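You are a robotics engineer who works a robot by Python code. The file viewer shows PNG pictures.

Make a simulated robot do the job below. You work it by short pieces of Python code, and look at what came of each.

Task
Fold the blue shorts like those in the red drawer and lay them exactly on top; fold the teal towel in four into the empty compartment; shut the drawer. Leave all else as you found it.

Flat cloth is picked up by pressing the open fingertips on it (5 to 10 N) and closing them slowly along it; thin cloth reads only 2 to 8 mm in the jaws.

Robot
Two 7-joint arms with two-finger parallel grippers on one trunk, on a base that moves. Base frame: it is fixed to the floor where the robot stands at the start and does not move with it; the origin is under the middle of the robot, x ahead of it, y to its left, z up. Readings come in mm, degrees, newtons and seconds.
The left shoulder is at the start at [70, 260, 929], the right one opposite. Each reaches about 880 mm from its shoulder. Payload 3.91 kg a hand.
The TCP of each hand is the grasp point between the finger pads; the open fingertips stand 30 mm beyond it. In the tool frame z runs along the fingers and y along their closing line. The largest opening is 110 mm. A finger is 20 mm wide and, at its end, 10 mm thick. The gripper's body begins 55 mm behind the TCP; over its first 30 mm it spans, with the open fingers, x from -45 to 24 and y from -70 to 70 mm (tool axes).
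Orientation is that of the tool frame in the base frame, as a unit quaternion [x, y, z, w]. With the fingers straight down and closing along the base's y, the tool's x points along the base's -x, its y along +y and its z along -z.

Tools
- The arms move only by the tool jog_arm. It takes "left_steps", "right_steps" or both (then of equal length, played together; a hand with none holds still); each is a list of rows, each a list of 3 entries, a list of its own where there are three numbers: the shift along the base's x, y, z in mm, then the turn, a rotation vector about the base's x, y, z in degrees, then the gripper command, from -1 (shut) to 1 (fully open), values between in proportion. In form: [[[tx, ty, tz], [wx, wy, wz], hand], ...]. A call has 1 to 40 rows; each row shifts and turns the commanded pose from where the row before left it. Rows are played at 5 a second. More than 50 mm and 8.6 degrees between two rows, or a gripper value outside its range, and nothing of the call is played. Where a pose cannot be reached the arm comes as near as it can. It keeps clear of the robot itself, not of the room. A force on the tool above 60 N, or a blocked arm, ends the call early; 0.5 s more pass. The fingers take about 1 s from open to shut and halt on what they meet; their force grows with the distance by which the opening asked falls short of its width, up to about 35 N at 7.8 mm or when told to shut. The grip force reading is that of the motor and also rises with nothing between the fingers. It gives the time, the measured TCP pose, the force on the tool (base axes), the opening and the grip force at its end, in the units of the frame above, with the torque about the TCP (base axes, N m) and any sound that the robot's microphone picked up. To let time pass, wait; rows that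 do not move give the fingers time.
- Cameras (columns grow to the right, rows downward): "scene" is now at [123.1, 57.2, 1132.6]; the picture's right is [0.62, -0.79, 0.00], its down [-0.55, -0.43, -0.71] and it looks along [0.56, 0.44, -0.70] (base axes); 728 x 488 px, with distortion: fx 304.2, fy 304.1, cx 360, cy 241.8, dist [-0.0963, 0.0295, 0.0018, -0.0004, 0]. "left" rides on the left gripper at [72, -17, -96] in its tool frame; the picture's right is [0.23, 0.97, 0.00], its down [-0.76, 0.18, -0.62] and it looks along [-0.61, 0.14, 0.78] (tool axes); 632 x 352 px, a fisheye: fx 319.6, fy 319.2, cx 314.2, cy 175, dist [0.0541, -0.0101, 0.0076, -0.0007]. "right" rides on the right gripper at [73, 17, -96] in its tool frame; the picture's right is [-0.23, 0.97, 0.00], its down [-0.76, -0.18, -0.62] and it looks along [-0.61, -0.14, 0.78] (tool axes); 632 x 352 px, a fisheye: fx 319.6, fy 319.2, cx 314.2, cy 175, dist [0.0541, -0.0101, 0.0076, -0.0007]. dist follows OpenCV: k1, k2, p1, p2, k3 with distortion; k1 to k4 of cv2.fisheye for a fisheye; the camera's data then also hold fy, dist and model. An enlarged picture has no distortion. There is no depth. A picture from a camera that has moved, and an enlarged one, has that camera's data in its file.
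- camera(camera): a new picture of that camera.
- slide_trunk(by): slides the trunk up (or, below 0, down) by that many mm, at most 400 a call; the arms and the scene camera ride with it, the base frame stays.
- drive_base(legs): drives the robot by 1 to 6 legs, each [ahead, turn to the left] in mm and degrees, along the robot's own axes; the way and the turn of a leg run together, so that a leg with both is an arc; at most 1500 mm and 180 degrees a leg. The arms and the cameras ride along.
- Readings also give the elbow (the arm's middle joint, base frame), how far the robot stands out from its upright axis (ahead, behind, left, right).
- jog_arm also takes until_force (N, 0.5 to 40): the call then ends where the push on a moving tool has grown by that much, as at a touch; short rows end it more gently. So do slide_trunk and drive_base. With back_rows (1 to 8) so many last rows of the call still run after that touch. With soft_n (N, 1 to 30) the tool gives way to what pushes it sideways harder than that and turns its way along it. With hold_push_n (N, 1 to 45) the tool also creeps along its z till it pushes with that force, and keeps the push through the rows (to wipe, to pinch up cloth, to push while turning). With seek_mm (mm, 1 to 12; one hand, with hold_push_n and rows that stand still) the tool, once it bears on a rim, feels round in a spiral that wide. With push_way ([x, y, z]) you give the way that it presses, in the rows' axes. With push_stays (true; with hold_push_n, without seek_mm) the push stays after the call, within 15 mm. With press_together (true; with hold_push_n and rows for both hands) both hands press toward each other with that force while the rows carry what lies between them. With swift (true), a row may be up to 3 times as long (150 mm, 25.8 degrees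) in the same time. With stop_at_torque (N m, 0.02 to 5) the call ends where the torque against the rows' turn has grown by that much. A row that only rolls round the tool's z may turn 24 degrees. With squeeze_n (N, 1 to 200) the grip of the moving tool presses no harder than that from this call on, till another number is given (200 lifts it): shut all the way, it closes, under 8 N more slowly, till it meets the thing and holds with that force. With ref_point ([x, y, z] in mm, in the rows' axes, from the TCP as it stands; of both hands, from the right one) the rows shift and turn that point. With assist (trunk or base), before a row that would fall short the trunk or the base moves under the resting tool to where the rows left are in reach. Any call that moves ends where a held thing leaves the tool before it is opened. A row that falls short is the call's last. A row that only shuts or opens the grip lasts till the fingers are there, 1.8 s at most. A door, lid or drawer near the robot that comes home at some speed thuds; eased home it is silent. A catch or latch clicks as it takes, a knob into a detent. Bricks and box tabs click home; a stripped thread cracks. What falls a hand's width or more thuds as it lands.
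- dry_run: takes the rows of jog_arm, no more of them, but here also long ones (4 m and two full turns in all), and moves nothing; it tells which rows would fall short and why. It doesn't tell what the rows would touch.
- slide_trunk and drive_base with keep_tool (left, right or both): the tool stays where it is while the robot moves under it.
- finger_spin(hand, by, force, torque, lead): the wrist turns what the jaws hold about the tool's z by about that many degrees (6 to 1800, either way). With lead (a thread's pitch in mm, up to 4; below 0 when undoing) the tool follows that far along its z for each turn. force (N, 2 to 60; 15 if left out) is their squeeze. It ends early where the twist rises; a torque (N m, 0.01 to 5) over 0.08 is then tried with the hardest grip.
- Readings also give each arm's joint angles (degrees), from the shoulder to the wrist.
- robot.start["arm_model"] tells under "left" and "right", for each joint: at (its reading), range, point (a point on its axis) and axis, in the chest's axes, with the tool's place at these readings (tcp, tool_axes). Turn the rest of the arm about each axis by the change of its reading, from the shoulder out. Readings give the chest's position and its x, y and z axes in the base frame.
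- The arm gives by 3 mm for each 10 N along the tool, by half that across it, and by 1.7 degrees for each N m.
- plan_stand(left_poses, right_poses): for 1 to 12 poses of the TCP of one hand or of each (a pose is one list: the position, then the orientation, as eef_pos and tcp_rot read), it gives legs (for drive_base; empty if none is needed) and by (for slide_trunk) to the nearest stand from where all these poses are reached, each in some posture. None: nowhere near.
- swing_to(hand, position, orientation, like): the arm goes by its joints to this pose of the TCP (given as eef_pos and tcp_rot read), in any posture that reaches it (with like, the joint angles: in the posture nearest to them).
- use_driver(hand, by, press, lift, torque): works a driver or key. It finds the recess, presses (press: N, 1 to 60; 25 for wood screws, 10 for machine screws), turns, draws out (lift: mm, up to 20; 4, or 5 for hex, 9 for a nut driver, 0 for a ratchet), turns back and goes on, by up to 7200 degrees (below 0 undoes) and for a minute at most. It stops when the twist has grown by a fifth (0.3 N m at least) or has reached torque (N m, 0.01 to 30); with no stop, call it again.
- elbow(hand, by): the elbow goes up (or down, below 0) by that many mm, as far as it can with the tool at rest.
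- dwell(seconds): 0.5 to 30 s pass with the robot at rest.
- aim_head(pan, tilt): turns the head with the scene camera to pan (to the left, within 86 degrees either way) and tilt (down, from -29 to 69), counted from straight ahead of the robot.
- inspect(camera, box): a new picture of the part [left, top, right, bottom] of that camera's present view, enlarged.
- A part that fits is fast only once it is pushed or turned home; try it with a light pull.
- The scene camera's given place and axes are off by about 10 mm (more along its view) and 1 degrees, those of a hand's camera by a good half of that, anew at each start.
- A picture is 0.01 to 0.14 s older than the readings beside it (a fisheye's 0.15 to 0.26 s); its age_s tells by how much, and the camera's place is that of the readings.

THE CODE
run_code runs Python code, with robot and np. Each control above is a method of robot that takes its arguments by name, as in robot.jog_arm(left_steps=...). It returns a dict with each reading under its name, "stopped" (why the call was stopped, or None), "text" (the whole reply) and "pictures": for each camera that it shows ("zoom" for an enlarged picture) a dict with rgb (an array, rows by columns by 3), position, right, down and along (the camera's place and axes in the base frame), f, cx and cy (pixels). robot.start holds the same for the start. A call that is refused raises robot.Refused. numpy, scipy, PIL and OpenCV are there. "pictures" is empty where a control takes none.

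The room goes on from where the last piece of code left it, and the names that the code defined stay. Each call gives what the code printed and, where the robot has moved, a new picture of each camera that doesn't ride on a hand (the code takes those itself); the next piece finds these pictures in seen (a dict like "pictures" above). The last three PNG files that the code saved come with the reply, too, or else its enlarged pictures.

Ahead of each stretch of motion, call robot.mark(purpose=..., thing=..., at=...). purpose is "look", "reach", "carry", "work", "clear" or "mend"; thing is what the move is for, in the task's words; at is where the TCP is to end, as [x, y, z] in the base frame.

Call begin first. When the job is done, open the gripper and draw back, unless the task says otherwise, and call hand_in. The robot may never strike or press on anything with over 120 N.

Request:
begin()

```text
The code runs in /workdir/runs/start0.
clock: 0.0
left_eef_pos: [553.5, 260.1, 878.4]
left_tcp_rot: [0.0, 1.0, 0.0, 0.0]
left_ft_force: [0.0, 0.0, 0.0]
left_wrist_torque: [0.0, 0.0, 0.0]
left_gripper_width: 110.0
left_gripper_force: 0.0
left_joint angles: [134.7, 23.4, -129.7, 90.8, -71.1, 40.0, 149.7]
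left_elbow: [338.0, 388.0, 1166.0]
right_eef_pos: [451.0, 73.3, 878.7]
right_tcp_rot: [0.0, 1.0, 0.0, 0.0]
right_ft_force: [0.0, 0.0, 0.0]
right_wrist_torque: [0.0, 0.0, 0.0]
right_gripper_width: 110.0
right_gripper_force: 0.2
right_joint angles: [144.3, -14.5, -125.9, 90.2, -34.9, 51.7, -156.0]
right_elbow: [295.0, -141.0, 1211.0]
trunk travel left (down, up): [-439.0, 501.0]
robot x, y, heading: [2.5, 1.7, -0.2]
stands out: [610.0, 280.0, 470.0, 330.0]
chest position: [0.2, 0.1, 929.0]
chest axes: [[1.0, 0.0, -0.0002], [0.0, 1.0, -0.0002], [0.0002, 0.0002, 1.0]]
head pan, tilt: [38.0, 44.5]
at 0 s; pictures: scene
```

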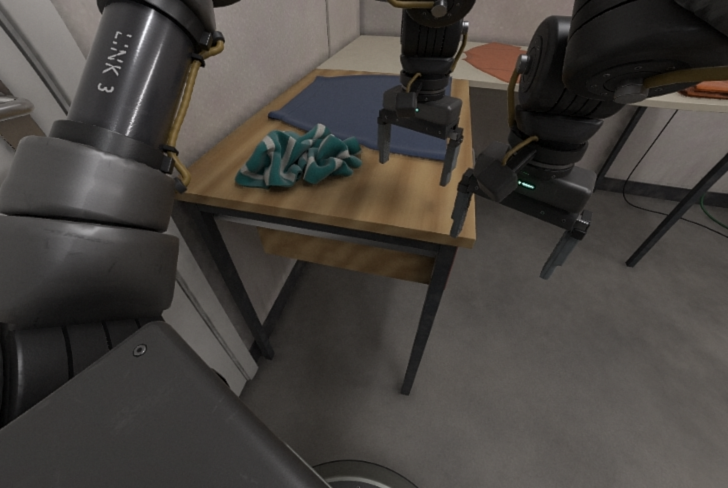

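```python
import json, cv2
from PIL import Image
print(robot.start.keys())
print({k:v for k,v in robot.start.items() if k not in('pictures','text')})
def save(p,name):
    Image.fromarray(p['rgb']).save(name)
for c in ['left','right']:
    r=robot.camera(camera=c)
    p=r['pictures'][c]
    print({k:v for k,v in p.items() if k!='rgb'})
    save(p,c+'.png')
r=robot.camera(camera='scene');p=r['pictures']['scene'];print({k:v for k,v in p.items() if k!='rgb'})
Image.fromarray(p['rgb']).resize((1456,976),Image.LANCZOS).save('s.png')
```

```text
dict_keys(['stopped', 'text', 'clock', 'left_eef_pos', 'left_tcp_rot', 'left_ft_force', 'left_wrist_torque', 'left_gripper_width', 'left_gripper_force', 'left_joint angles', 'left_elbow', 'right_eef_pos', 'right_tcp_rot', 'right_ft_force', 'right_wrist_torque', 'right_gripper_width', 'right_gripper_force', 'right_joint angles', 'right_elbow', 'trunk travel left (down, up)', 'robot x, y, heading', 'stands out', 'chest position', 'chest axes', 'head pan, tilt', 'pictures', 'arm_model'])
{'stopped': None, 'clock': 0.0, 'left_eef_pos': [553.5, 260.1, 878.4], 'left_tcp_rot': [0.0, 1.0, 0.0, 0.0], 'left_ft_force': [0.0, 0.0, 0.0], 'left_wrist_torque': [0.0, 0.0, 0.0], 'left_gripper_width': 110.0, 'left_gripper_force': 0.0, 'left_joint angles': [134.7, 23.4, -129.7, 90.8, -71.1, 40.0, 149.7], 'left_elbow': [338.0, 388.0, 1166.0], 'right_eef_pos': [451.0, 73.3, 878.7], 'right_tcp_rot': [0.0, 1.0, 0.0, 0.0], 'right_ft_force': [0.0, 0.0, 0.0], 'right_wrist_torque': [0.0, 0.0, 0.0], 'right_gripper_width': 110.0, 'right_gripper_force': 0.2, 'right_joint angles': [144.3, -14.5, -125.9, 90.2, -34.9, 51.7, -156.0], 'right_elbow': [295.0, -141.0, 1211.0], 'trunk travel left (down, up)': [-439.0, 501.0], 'robot x, y, heading': [2.5, 1.7, -0.2], 'stands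 out': [610.0, 280.0, 470.0, 330.0], 'chest position': [0.2, 0.1, 929.0], 'chest axes': [[1.0, 0.0, -0.0002], [0.0, 1.0, -0.0002], [0.0002, 0.0002, 1.0]], 'head pan, tilt': [38.0, 44.5], 'arm_model': {'left': {'at': [134.69, 23.36, -129.69, 90.85, -71.06, 39.98, 149.74], 'range': [[-66.0, 170.0], [-23.0, 147.0], [-147.0, 147.0], [2.0, 144.0], [-84.0, 84.0], [-115.0, 115.0], [-172.0, 172.0]], 'point': [[69.8, 187.6, 0.1], [69.8, 260.0, 0.1], [143.9, 305.0, 73.4], [337.4, 388.1, 237.1], [510.3, 234.8, 199.2], [553.3, 259.9, 139.8], [553.2, 259.9, 84.8]], 'axis': [[0.0, -1.0, -0.0002], [-0.7034, -0.0001, 0.7108], [-0.6525, -0.3964, -0.6458], [0.3613, 0.5864, -0.725], [-0.6623, -0.3859, -0.6422], [-0.5036, 0.864, 0.0002], [0.0004, 0.0001, 1.0]], 'slides': [False, False, False, False, False, False, False], 'tcp': [553.2, 259.9, -50.2], 'tool_axes': [[-1.0, 0.0004, 0.0004], [0.0004, 1.0, -0.0001], [-0.0004, -0.0001, -1.0]]}, 'right': {'at': [144.26, -14.49, -125.86, 90.17, -34.9, 51.66, -155.99], 'range': [[-66.0, 170.0], [-23.0, 147.0], [-147.0, 147.0], [2.0, 144.0], [-84.0, 84.0], [-115.0, 115.0], [-172.0, 172.0]], 'point': [[69.8, -187.9, 0.1], [69.8, -260.3, 0.0], [134.0, -231.9, 89.3], [294.8, -141.4, 281.8], [394.9, 48.4, 188.0], [450.5, 73.1, 139.9], [450.5, 73.1, 84.9]], 'axis': [[0.0, -1.0, -0.0002], [0.8118, 0.0001, -0.5839], [0.5653, 0.25, 0.786], [-0.7435, 0.5671, 0.3543], [0.5664, 0.2523, 0.7846], [-0.4063, 0.9137, -0.0005], [0.0005, -0.0003, -1.0]], 'slides': [False, False, False, False, False, False, False], 'tcp': [450.6, 73.1, -50.1], 'tool_axes': [[-1.0, 0.0007, -0.0005], [0.0007, 1.0, -0.0003], [0.0005, -0.0003, -1.0]]}}}
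{'position': array([481.1, 243.4, 974.1]), 'right': array([-2.271e-01,  9.738e-01,  7.000e-04]), 'down': array([0.7615, 0.1771, 0.6235]), 'along': array([ 0.607 ,  0.1421, -0.7818]), 'f': 319.6, 'cx': 314.2, 'cy': 175.0, 'fy': 319.2, 'dist': array([ 0.0541, -0.0101,  0.0076, -0.0007]), 'model': 'fisheye', 'age_s': 0.174}
{'position': array([378.6,  90.7, 973.5]), 'right': array([2.274e-01, 9.738e-01, 4.000e-04]), 'down': array([ 0.761 , -0.1779,  0.624 ]), 'along': array([ 0.6077, -0.1415, -0.7815]), 'f': 319.6, 'cx': 314.2, 'cy': 175.0, 'fy': 319.2, 'dist': array([ 0.0541, -0.0101,  0.0076, -0.0007]), 'model': 'fisheye', 'age_s': 0.196}
{'position': array([ 123.1,   57.2, 1132.6]), 'right': array([ 0.6159, -0.7878,  0.    ]), 'down': array([-0.5521, -0.4317, -0.7133]), 'along': array([ 0.562 ,  0.4394, -0.7008]), 'f': 304.2, 'cx': 360.0, 'cy': 241.8, 'fy': 304.1, 'dist': array([-0.0963,  0.0295,  0.0018, -0.0004,  0.    ]), 'model': 'radial', 'age_s': 0.025}
at 0 s; pictures: left.png, right.png, s.png
```

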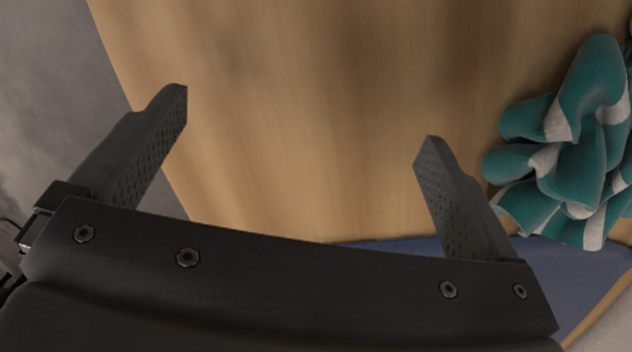

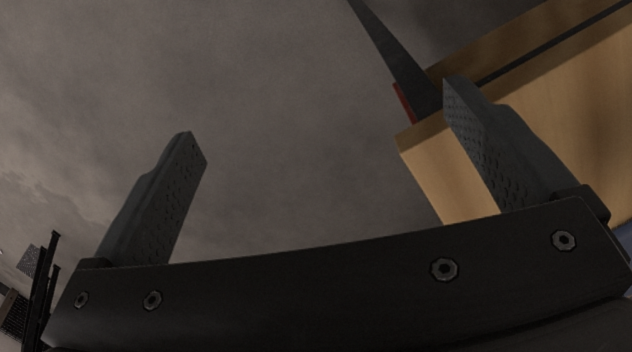

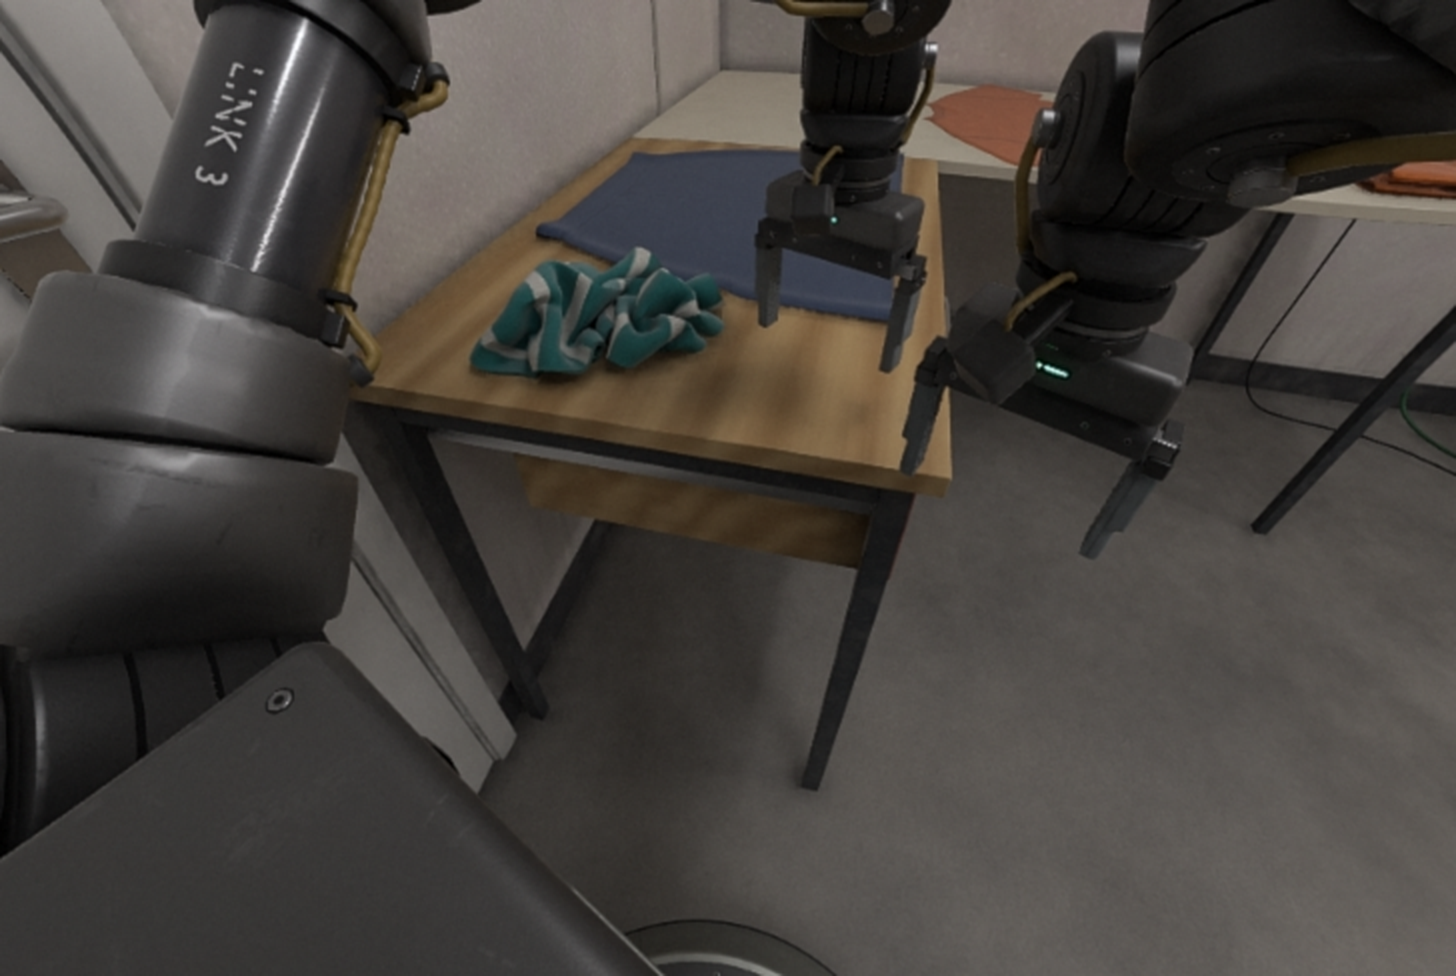

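```python
from scipy.spatial.transform import Rotation as R
def ray(p,u,v):
    pt=np.array([[[u,v]]],float)
    K=np.array([[p['f'],0,p['cx']],[0,p.get('fy',p['f']),p['cy']],[0,0,1]],float)
    m=p.get('model')
    if m=='fisheye': x,y=cv2.fisheye.undistortPoints(pt,K,np.array(p['dist'],float))[0,0]
    elif m=='radial': x,y=cv2.undistortPointsIter(pt,K,np.array(p['dist'],float),None,None,(3,100,1e-9))[0,0]
    else: x,y=(u-p['cx'])/p['f'],(v-p['cy'])/p.get('fy',p['f'])
    d=x*np.array(p['right'])+y*np.array(p['down'])+np.array(p['along'])
    return np.array(p['position'],float),d/np.linalg.norm(d)
def onz(p,u,v,z):
    o,d=ray(p,u,v); return o+d*(z-o[2])/d[2]
def proj(p,P):
    P=np.atleast_2d(np.array(P,float))-np.array(p['position'])
    c=np.stack([P@p['right'],P@p['down'],P@p['along']],1)
    x=c[:,0]/c[:,2];y=c[:,1]/c[:,2]
    m=p.get('model')
    if m=='fisheye':
        r=np.hypot(c[:,0],c[:,1])+1e-9;th=np.arctan2(r,c[:,2]);k=p['dist']
        td=th*(1+k[0]*th**2+k[1]*th**4+k[2]*th**6+k[3]*th**8)
        x=c[:,0]/r*td;y=c[:,1]/r*td
    elif m=='radial':
        k1,k2,p1,p2,k3=p['dist'];r2=x*x+y*y;f=1+k1*r2+k2*r2**2+k3*r2**3
        x,y=x*f+2*p1*x*y+p2*(r2+2*x*x),y*f+p1*(r2+2*y*y)+2*p2*x*y
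        bad=(c[:,2]<=0)|(r2>4); x=np.where(bad,-9,x)
    return np.stack([x*p['f']+p['cx'],y*p.get('fy',p['f'])+p['cy']],1)
def tri(obs):
    A=np.zeros((3,3));b=np.zeros(3)
    rs=[ray(*o) for o in obs]
    for o,d in rs:
        M=np.eye(3)-np.outer(d,d);A+=M;b+=M@o
    X=np.linalg.solve(A,b)
    return X,[float(np.linalg.norm(np.cross(X-o,d))) for o,d in rs]
def cam(c): return robot.camera(camera=c)['pictures'][c]
def big(p,name,s=2):
    im=Image.fromarray(p['rgb']);im.resize((im.width*s,im.height*s),Image.LANCZOS).save(name)
np.set_printoptions(precision=1,suppress=True)
S0=cam('scene');L0=cam('left');R0=cam('right')
print(tri([(S0,475,239),(R0,399,152)]))
print('leg foot',onz(S0,405,394,0),onz(S0,271,358,0),onz(S0,630,266,0))
robot.mark(purpose='look',thing='room and red drawer',at=[553,260,878])
r=robot.aim_head(pan=-15,tilt=35)
S1=cam('scene');big(S1,'s1.png')
r=robot.aim_head(pan=-80,tilt=40)
S2=cam('scene');big(S2,'s2.png')
```

```text
(array([505.3, 121.6, 802.4]), [2.869474178999689, 2.8694741789997327])
leg foot [519.1 162.4   0. ] [312.  643.3   0. ] [1762.  -454.5    0. ]
at 3 s; pictures: scene, s1.png, s2.png
```

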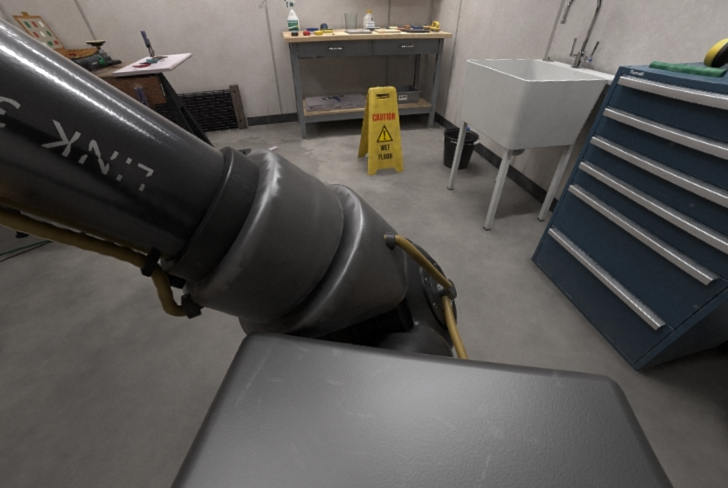

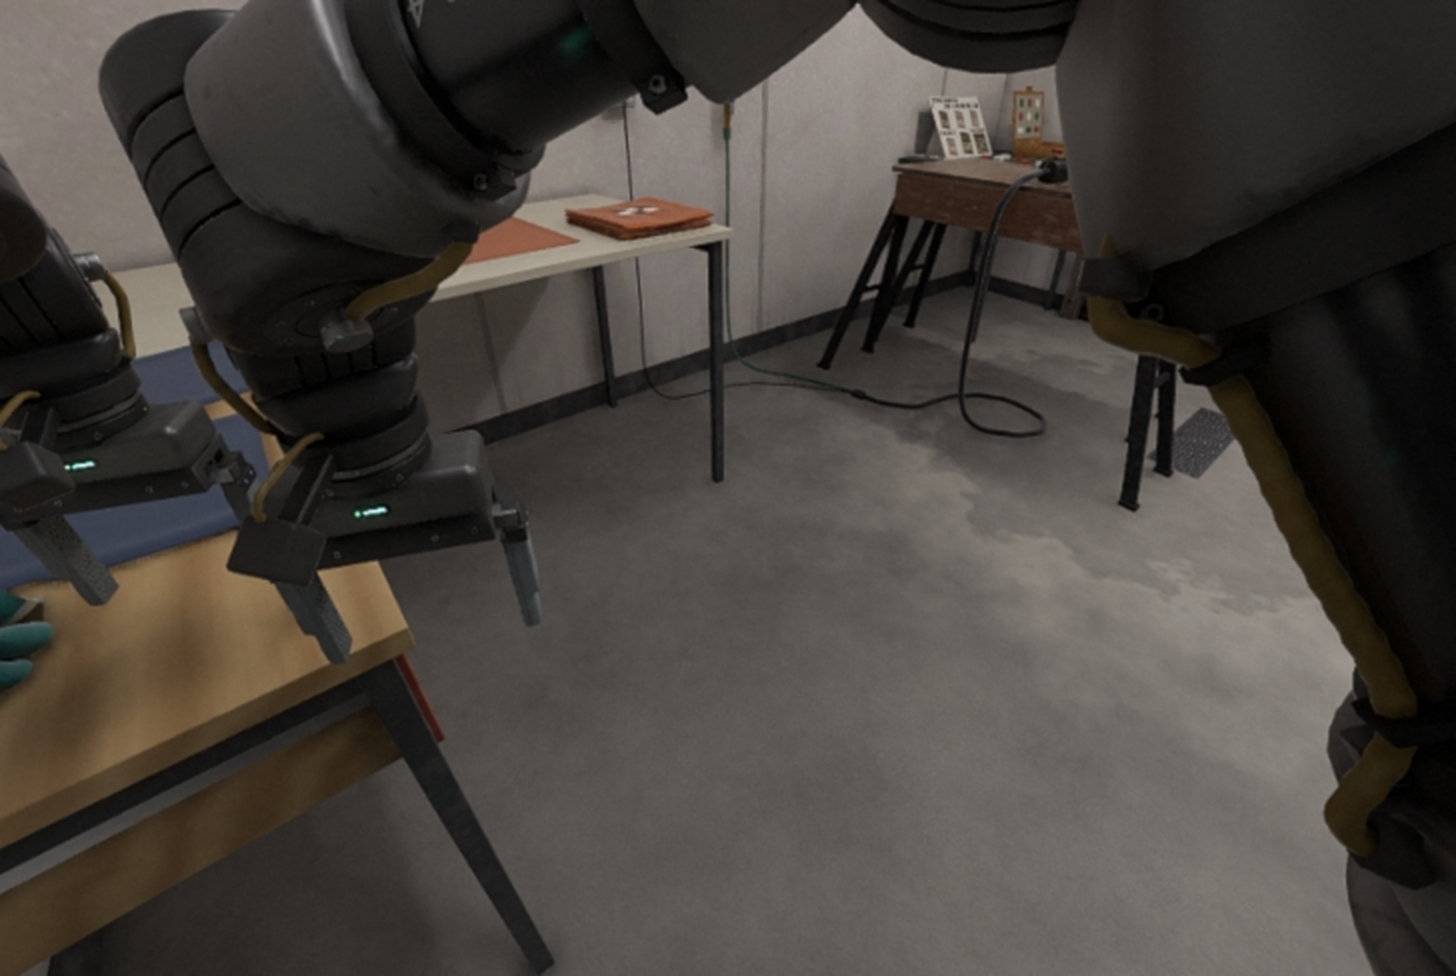

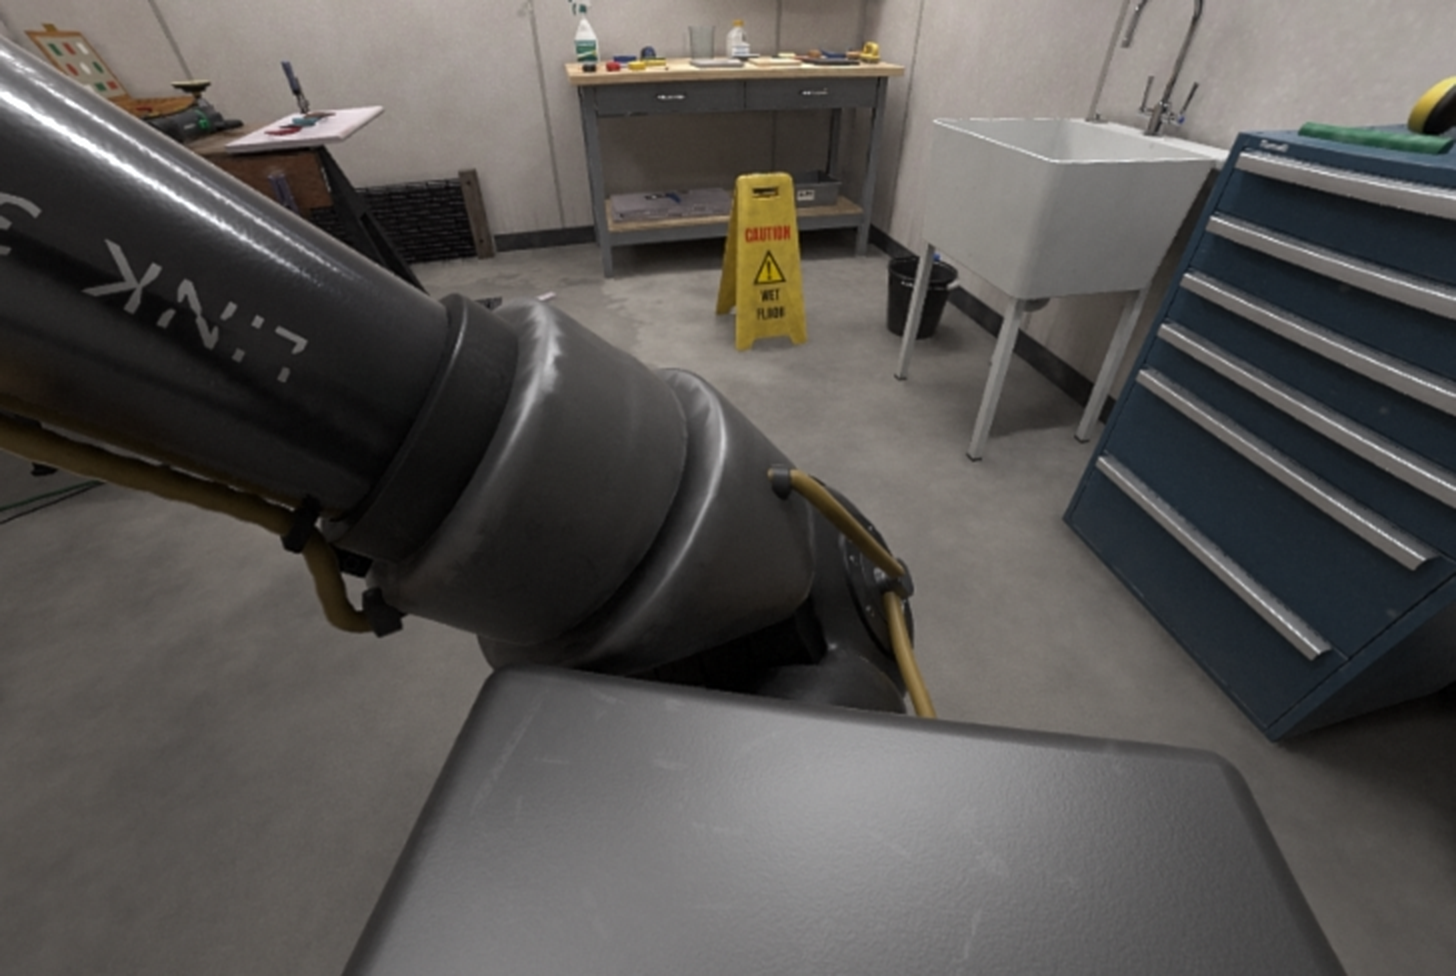

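```python
print(tri([(S0,475,239),(R0,399,152),(S1,206.5,320)]))
for z in (740,760,780,800):
    print(z,'near-front',onz(S0,475,239,z),onz(S1,206.5,320,z),onz(R0,399,152,z),'far-front',onz(S0,469,80,z),'far-back',onz(S0,317,69,z),'near-back',onz(S0,175,194,z))
    print('  L edge',onz(L0,87,0,z),onz(L0,188,215,z))
print('feet',onz(S1,272,484,0),onz(S1,358,240,0),onz(S1,564,254,0),onz(S1,412,183,0))
print('cab',onz(S2,532,260,0),onz(S2,637,370,0),onz(S2,486,230,0),onz(S2,370,175,0))
# overhead map
def ortho(p,z,x0,x1,y0,y1,res,th=0,org=(0,0)):
    # picture: up = +u (th dir), left = +v
    us=np.arange(x1,x0,-res);vs=np.arange(y1,y0,-res)
    U,V=np.meshgrid(us,vs,indexing='ij')
    c,s=np.cos(np.radians(th)),np.sin(np.radians(th))
    P=np.stack([org[0]+c*U-s*V,org[1]+s*U+c*V,np.full_like(U,z,dtype=float)],-1).reshape(-1,3)
    q=proj(p,P).reshape(len(us),len(vs),2).astype(np.float32)
    return cv2.remap(p['rgb'],q[...,0],q[...,1],cv2.INTER_CUBIC)
Image.fromarray(ortho(S0,780,200.,1800.,-200.,1400.,2)).save('o.png')
```

```text
(array([507.2, 122.7, 794.8]), [5.273676092817254, 4.357004910773576, 7.598378058442311])
740 near-front [577.7 137.2 740. ] [550.6 143.7 740. ] [551.7 129.  740. ] far-front [1536.2  552.4  740. ] far-back [1236.7 1187.   740. ] near-back [300.7 734.  740. ]
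  L edge [533.  74. 740.] [749.2 163.6 740. ]
760 near-front [554.5 133.2 760. ] [530.9 135.4 760. ] [536.9 125.7 760. ] far-front [1464.2  527.2  760. ] far-back [1180.  1129.5  760. ] near-back [291.6 699.6 760. ]
  L edge [528.5  88.4 760. ] [726.3 170.4 760. ]
780 near-front [531.3 129.1 780. ] [511.1 127.1 780. ] [522.  122.4 780. ] far-front [1392.2  502.   780. ] far-back [1123.2 1071.9  780. ] near-back [282.6 665.1 780. ]
  L edge [524.1 102.9 780. ] [703.4 177.2 780. ]
800 near-front [508.2 125.  800. ] [491.4 118.8 800. ] [507.2 119.1 800. ] far-front [1320.2  476.8  800. ] far-back [1066.5 1014.3  800. ] near-back [273.5 630.6 800. ]
  L edge [519.7 117.4 800. ] [680.5 184.  800. ]
feet [515.2 163.1   0. ] [1755.5 -444.3    0. ] [ 1258.8 -1695.      0. ] [ 2519.2 -1158.1     0. ]
cab [ -675.9 -1446.8     0. ] [-953.2 -831.5    0. ] [ -452.2 -1684.5     0. ] [  365.9 -2265.9     0. ]
at 3 s; pictures: o.png
```

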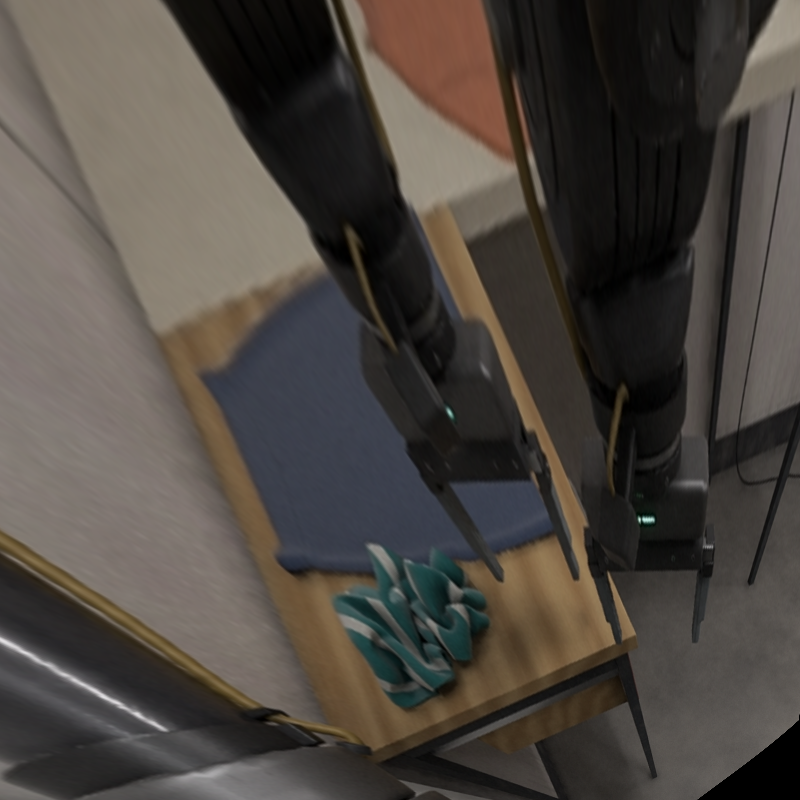

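```python
TH=23.4;ORG=np.array([510.,125.])
def t2b(u,v):
    c,s=np.cos(np.radians(TH)),np.sin(np.radians(TH));return ORG+np.array([c*u-s*v,s*u+c*v])
def b2t(x,y):
    c,s=np.cos(np.radians(TH)),np.sin(np.radians(TH));d=np.array([x,y])-ORG;return np.array([c*d[0]+s*d[1],-s*d[0]+c*d[1]])
def sim(pose,legs,n=6):
    x,y,h=pose;out=[]
    for a,t in legs:
        for i in range(n):
            hm=np.radians(h+t/n/2);k=np.sinc(np.radians(t/n)/2/np.pi)
            x+=a/n*k*np.cos(hm);y+=a/n*k*np.sin(hm);h+=t/n
            out.append((x,y,h))
    return out
legs=[[0,-50],[940,0],[980,163.6]]
for x,y,h in sim((2.5,1.7,-0.2),legs): print(b2t(x,y),round(h-TH), 'hand',b2t(x+610*np.cos(np.radians(h)),y+610*np.sin(np.radians(h))))
```

```text
[-514.7   88.4] -32 hand [   3.  -234.3]
[-514.7   88.4] -40 hand [ -49.3 -305.9]
[-514.7   88.4] -49 hand [-111.3 -369.2]
[-514.7   88.4] -57 hand [-181.9 -422.8]
[-514.7   88.4] -65 hand [-259.5 -465.6]
[-514.7   88.4] -74 hand [-342.5 -496.8]
[-470.5  -61.9] -74 hand [-298.3 -647.1]
[-426.3 -212.2] -74 hand [-254.  -797.4]
[-382.  -362.5] -74 hand [-209.8 -947.7]
[-337.8 -512.8] -74 hand [ -165.6 -1098. ]
[-293.6 -663.1] -74 hand [ -121.3 -1248.3]
[-249.3 -813.4] -74 hand [  -77.1 -1398.5]
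[-168.3 -953.4] -46 hand [  252.8 -1394.7]
[  -32.2 -1040.8] -19 hand [  544.3 -1240.1]
[  128.9 -1056.2] 8 hand [ 732.6 -969.2]
[ 279.1 -996. ] 35 hand [ 775.9 -642.1]
[ 385.  -873.7] 63 hand [ 664.5 -331.5]
[ 423.1 -716.5] 90 hand [ 423.1 -106.5]
at 3 s; pictures: none, as the robot has not moved
```

```python
def show(r,keys=('stopped','left_eef_pos','left_tcp_rot','left_ft_force','left_gripper_width','right_eef_pos','right_tcp_rot','right_ft_force','right_gripper_width','robot x, y, heading','chest position')):
    global last
    last=r
    print({k:r.get(k) for k in keys})
e=t2b(423,-110)
robot.mark(purpose='reach',thing='red drawer',at=[float(e[0]),float(e[1]),1078])
r=robot.slide_trunk(by=200);show(r)
r=robot.drive_base(legs=[[0,-50],[940,0],[980,163.6]]);show(r);print(r['text'])
r=robot.aim_head(pan=0,tilt=45)
S3=cam('scene');big(S3,'s3.png');L3=cam('left');R3=cam('right');save(L3,'l.png');save(R3,'r.png')
```

```text
{'stopped': None, 'left_eef_pos': [553.9, 260.4, 1078.0], 'left_tcp_rot': [0.0, 1.0, -0.001, -0.001], 'left_ft_force': [0.1, -0.1, 0.1], 'left_gripper_width': 110.0, 'right_eef_pos': [451.2, 74.0, 1077.6], 'right_tcp_rot': [0.0, 1.0, -0.001, 0.0], 'right_ft_force': [0.0, 0.1, 0.0], 'right_gripper_width': 110.0, 'robot x, y, heading': [2.5, 1.7, -0.2], 'chest position': [0.4, 0.2, 1128.6]}
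{'stopped': None, 'left_eef_pos': [714.2, 32.9, 1078.1], 'left_tcp_rot': [0.841, -0.541, 0.001, 0.0], 'left_ft_force': [-0.4, -0.1, -0.3], 'left_gripper_width': 110.0, 'right_eef_pos': [926.8, 17.0, 1078.4], 'right_tcp_rot': [0.841, -0.541, 0.0, -0.001], 'right_ft_force': [-0.2, 0.0, -0.1], 'right_gripper_width': 110.0, 'robot x, y, heading': [1182.4, -362.6, 114.5], 'chest position': [1180.4, -362.8, 1129.2]}
clock: 21.9
left_eef_pos: [714.2, 32.9, 1078.1]
left_tcp_rot: [0.841, -0.541, 0.001, 0.0]
left_ft_force: [-0.4, -0.1, -0.3]
left_wrist_torque: [0.03, -0.05, 0.0]
left_gripper_width: 110.0
left_gripper_force: 0.3
left_joint angles: [134.6, 23.4, -129.5, 90.8, -71.2, 39.9, 149.7]
left_elbow: [687.0, -216.0, 1366.0]
right_eef_pos: [926.8, 17.0, 1078.4]
right_tcp_rot: [0.841, -0.541, 0.0, -0.001]
right_ft_force: [-0.2, 0.0, -0.1]
right_wrist_torque: [0.0, -0.03, 0.0]
right_gripper_width: 110.0
right_gripper_force: 0.1
right_joint angles: [137.6, -12.1, -115.2, 87.5, -54.1, 47.7, -165.3]
right_elbow: [1186.0, -3.0, 1389.0]
trunk travel left (down, up): [-639.0, 301.0]
robot x, y, heading: [1182.4, -362.6, 114.5]
stands out: [610.0, 280.0, 470.0, 330.0]
chest position: [1180.4, -362.8, 1129.2]
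chest axes: [[-0.4148, 0.9099, -0.0002], [-0.9099, -0.4148, -0.0004], [-0.0004, 0.0, 1.0]]
head pan, tilt: [-80.1, 40.0]
cut short: leg 3
at 24 s; pictures: scene, s3.png, l.png, r.png
```

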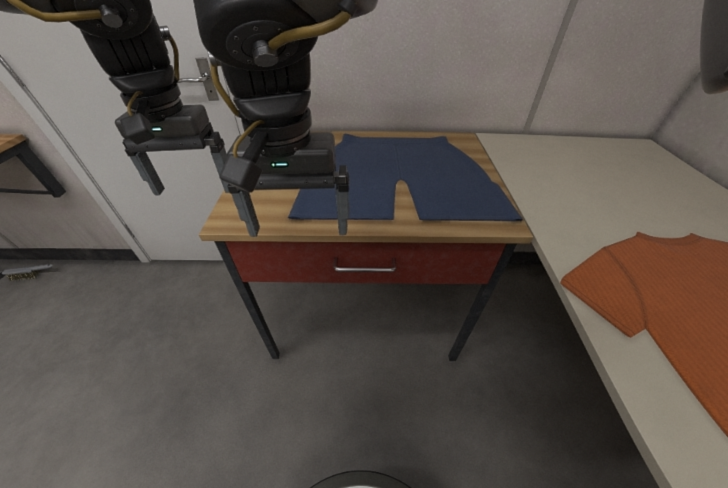

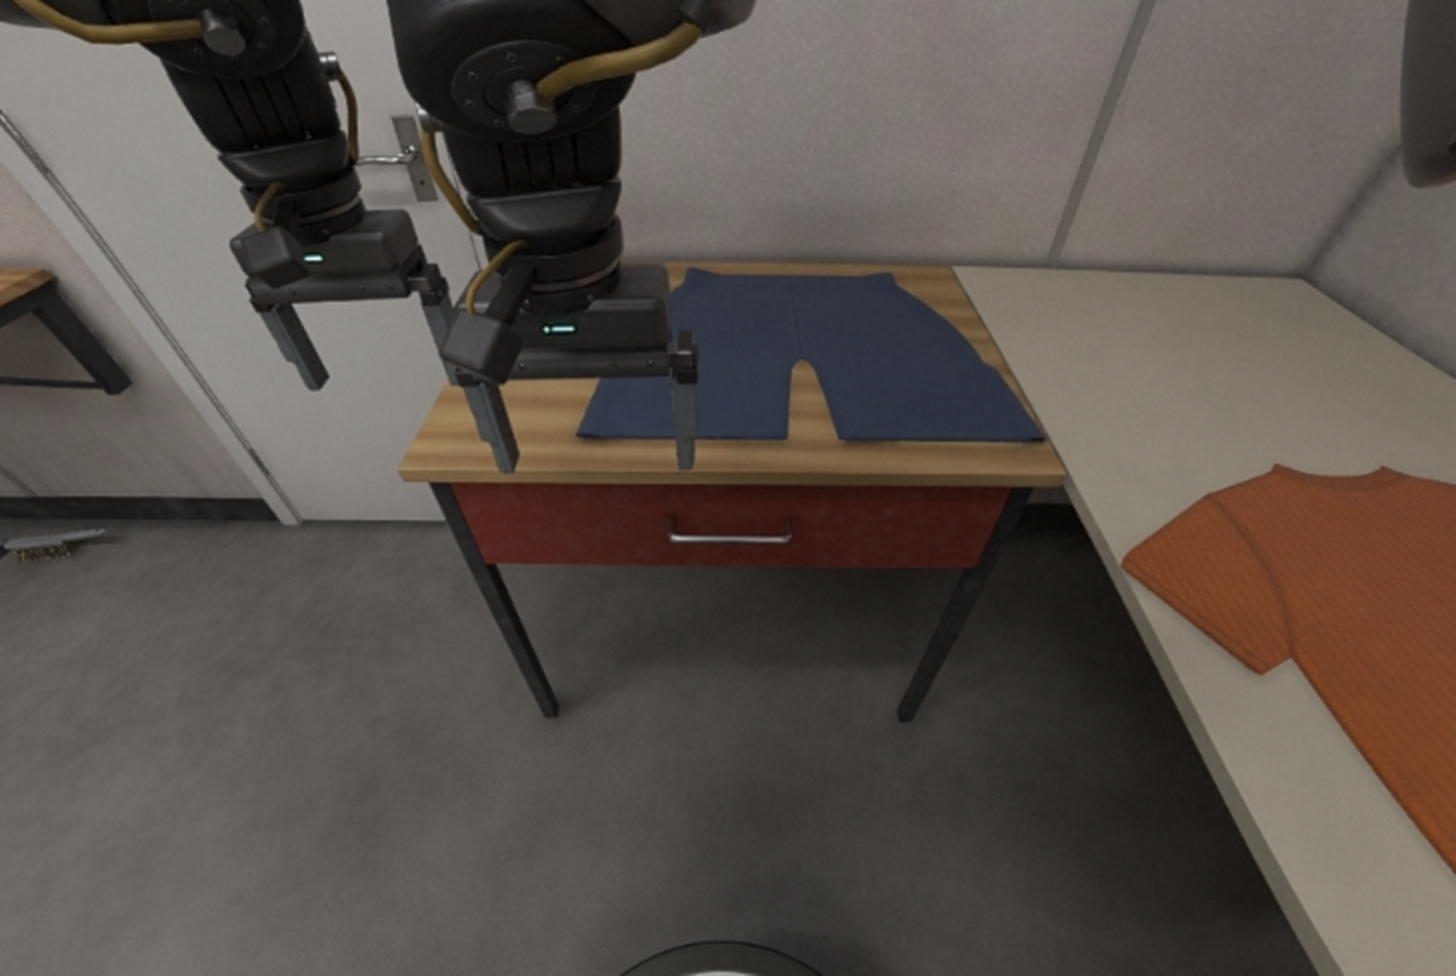

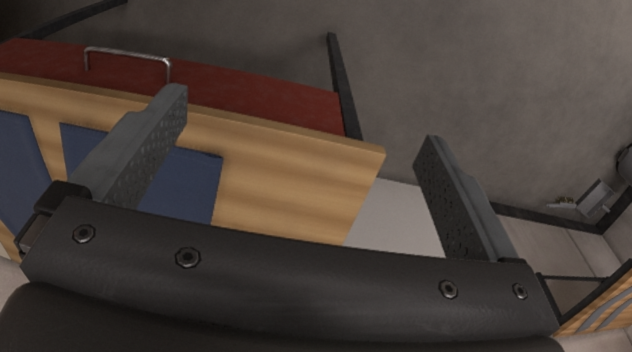

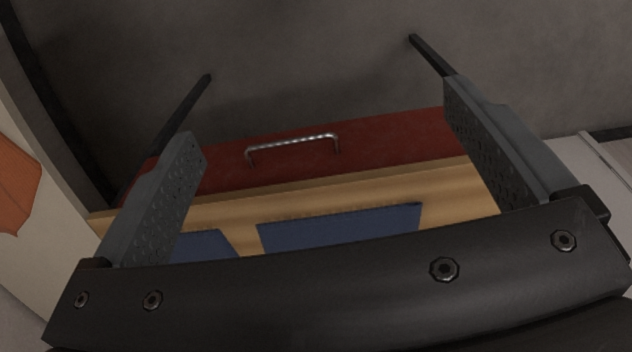

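```python
def zoom(c,box): return robot.inspect(camera=c,box=box)['pictures']['zoom']
Z1=zoom('scene',[310,235,430,295]);save(Z1,'z1.png');print(Z1['rgb'].shape,{k:v for k,v in Z1.items() if k!='rgb'})
Z2=zoom('right',[230,115,350,180]);save(Z2,'z2.png');print(Z2['rgb'].shape)
Z3=zoom('left',[70,30,190,95]);save(Z3,'z3.png');print(Z3['rgb'].shape)
print(tri([(S3,200,235),(L3,385,153),(S0,475,239),(R0,399,152)]))
print(tri([(S3,200,235),(L3,385,153)]))
print(tri([(S3,289,218),(L3,222,156),(R3,422,203)]))
print(tri([(S3,393.5,219),(L3,60,122),(R3,256,225)]))
print(tri([(S3,476,133),(S0,317,69)]))
print(tri([(S3,532,237),(S0,469,80),(R3,90,213)]))
```

```text
(485, 728, 3) {'position': array([1121.6, -233.6, 1332.1]), 'right': array([0.9, 0.4, 0. ]), 'down': array([ 0.3, -0.6, -0.7]), 'along': array([-0.3,  0.6, -0.7]), 'f': 1833.3, 'cx': 302.7, 'cy': 101.8, 'age_s': 0.025}
(632, 632, 3)
(632, 632, 3)
(array([511.2, 117.3, 793.9]), [14.135375597745826, 6.616231026213857, 8.835004608335758, 2.75657238370947])
(array([524.4, 104. , 808.2]), [8.831996591916896, 8.831996591916864])
(array([710.6, 236.5, 826.7]), [6.24853186380742, 5.254391132551274, 2.5545203678578328])
(array([955.1, 347.4, 818.7]), [3.3081877104444173, 3.628485723985114, 5.263230368732685])
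(array([1067. , 1014.4,  799. ]), [0.9827896047439988, 0.9827896047438105])
(array([1307.8,  458.5,  792.9]), [7.465892150393601, 17.402748468330536, 21.58603591190931])
at 24 s; pictures: z1.png, z2.png, z3.png
```

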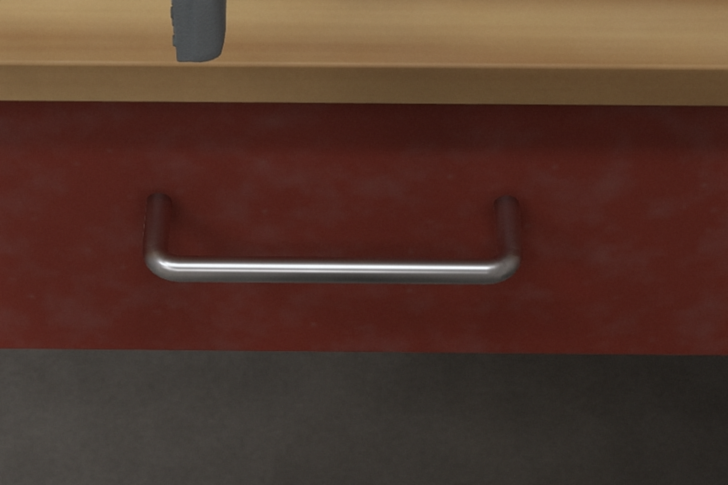

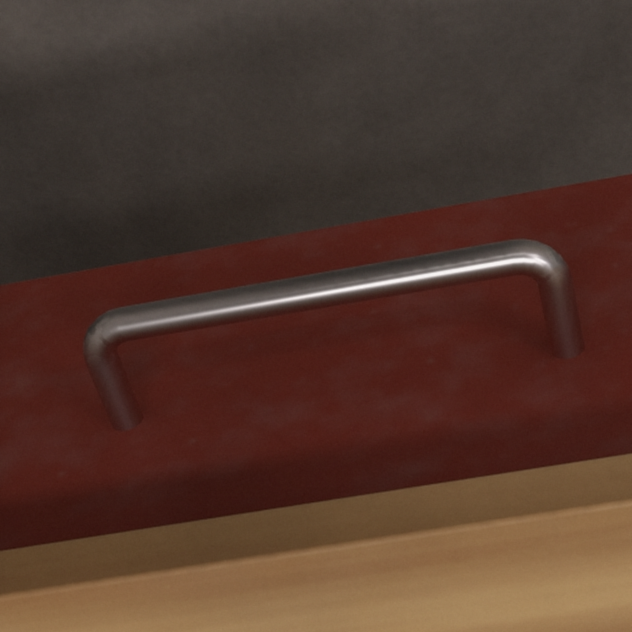

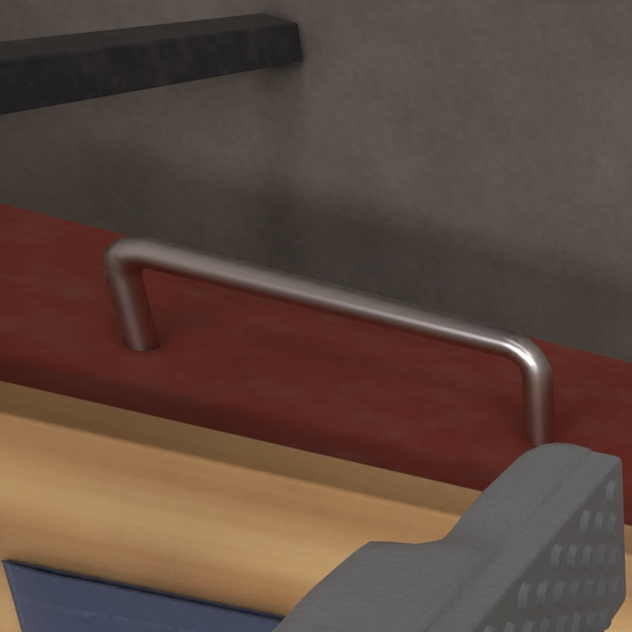

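```python
def tool(r,h):
    return np.array(r[h+'_eef_pos']),R.from_quat(r[h+'_tcp_rot']).as_matrix()
def tips(r,h):
    p,M=tool(r,h);w=r[h+'_gripper_width']/2
    return np.array([p+M@np.array([sx*10,sy*(w+t),30]) for sy in(-1,1) for t in(0,10) for sx in(-1,1)])
def overlay(p,pts,name,s=1,labels=True):
    im=cv2.resize(p['rgb'],None,fx=s,fy=s,interpolation=cv2.INTER_CUBIC).copy()
    for i,q in enumerate(proj(p,pts)):
        if not np.all(np.abs(q)<1e4): continue
        c=(int(round((q[0]+.5)*s-.5)),int(round((q[1]+.5)*s-.5)))
        cv2.circle(im,c,2,(255,255,0),-1)
        if labels: cv2.putText(im,str(i),(c[0]+3,c[1]-3),0,0.4,(0,255,0),1)
    Image.fromarray(im).save(name);return im
r=robot.camera(camera='scene');cur=r
print(r.keys())
ZA=zoom('scene',[235,165,355,245]);overlay(ZA,tips(last,'right'),'z1.png')
ZB=zoom('scene',[130,140,250,245]);overlay(ZB,tips(last,'left'),'z2.png')
a=overlay(L3,tips(last,'left'),'z3.png',2);b=overlay(R3,tips(last,'right'),'z3.png',2)
Image.fromarray(np.vstack([a[:500],b[:500]])).save('z3.png')
```

```text
dict_keys(['stopped', 'text', 'taken', 'pictures'])
at 24 s; pictures: z1.png, z2.png, z3.png
```

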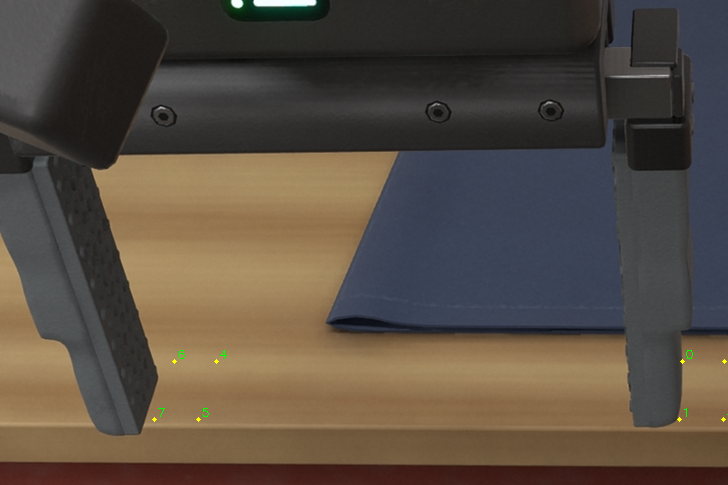

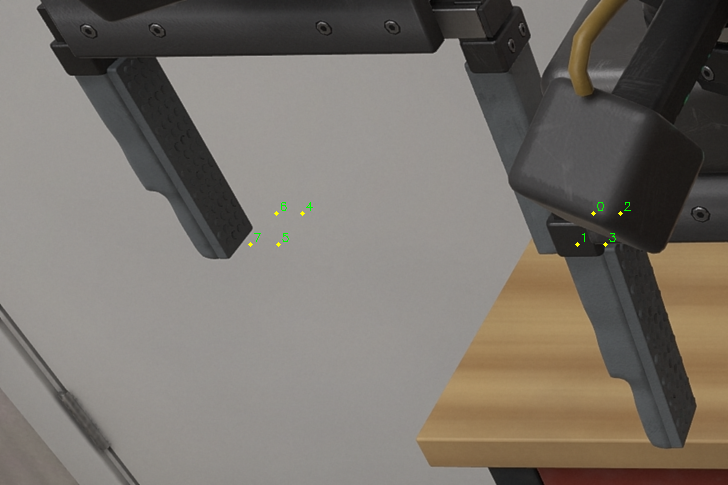

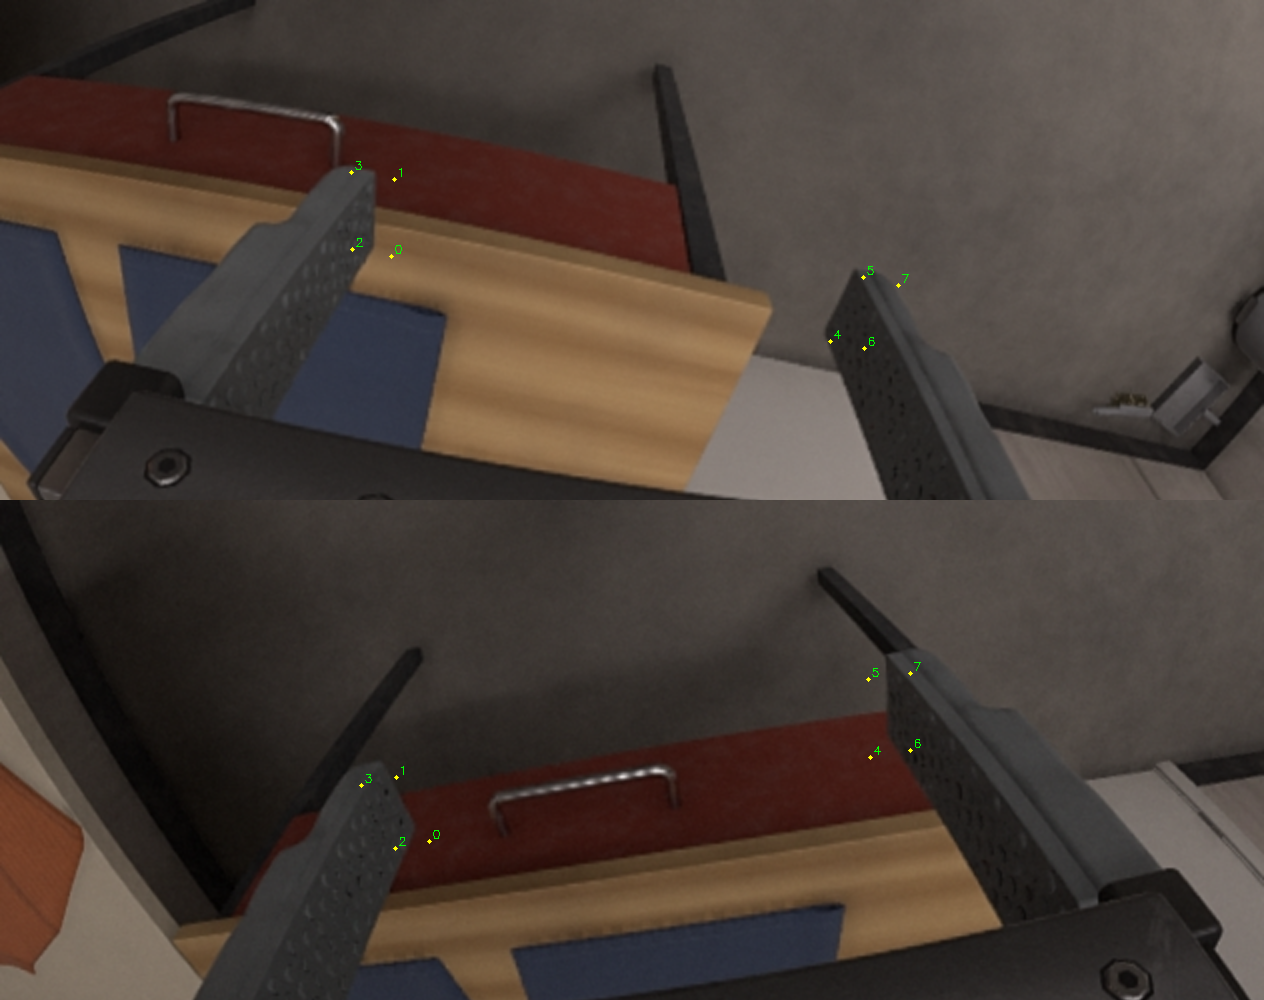

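```python
def fr(p): return np.stack([p['right'],p['down'],p['along']],1)
def tag(p,c,par=None):
    p['cam']=c;p['par']=fr(par if par is not None else p);return p
for p in (S0,S1,S2,S3): tag(p,'scene')
for p in (L0,L3): tag(p,'left')
for p in (R0,R3): tag(p,'right')
for p in (Z1,ZA,ZB): tag(p,'scene',S3)
tag(Z2,'right',R3);tag(Z3,'left',L3)
def cam(c): return tag(robot.camera(camera=c)['pictures'][c],c)
def zoom(c,box):
    par=cam(c);return tag(robot.inspect(camera=c,box=[int(b) for b in box])['pictures']['zoom'],c,par)
ZS1=zoom('scene',[380,170,540,260]);ZS2=zoom('scene',[260,320,480,375])
ZL1=zoom('left',[200,10,400,170]);ZL2=zoom('left',[0,70,100,170])
ZR1=zoom('right',[340,20,460,230]);ZR2=zoom('right',[170,60,290,250])
Image.fromarray(np.vstack([ZS1['rgb'],ZS2['rgb']])).save('z1.png')
Image.fromarray(np.hstack([ZL1['rgb'],ZL2['rgb']])).save('z2.png')
Image.fromarray(np.hstack([ZR1['rgb'],ZR2['rgb']])).save('z3.png')
```

```text
at 24 s; pictures: z1.png, z2.png, z3.png
```

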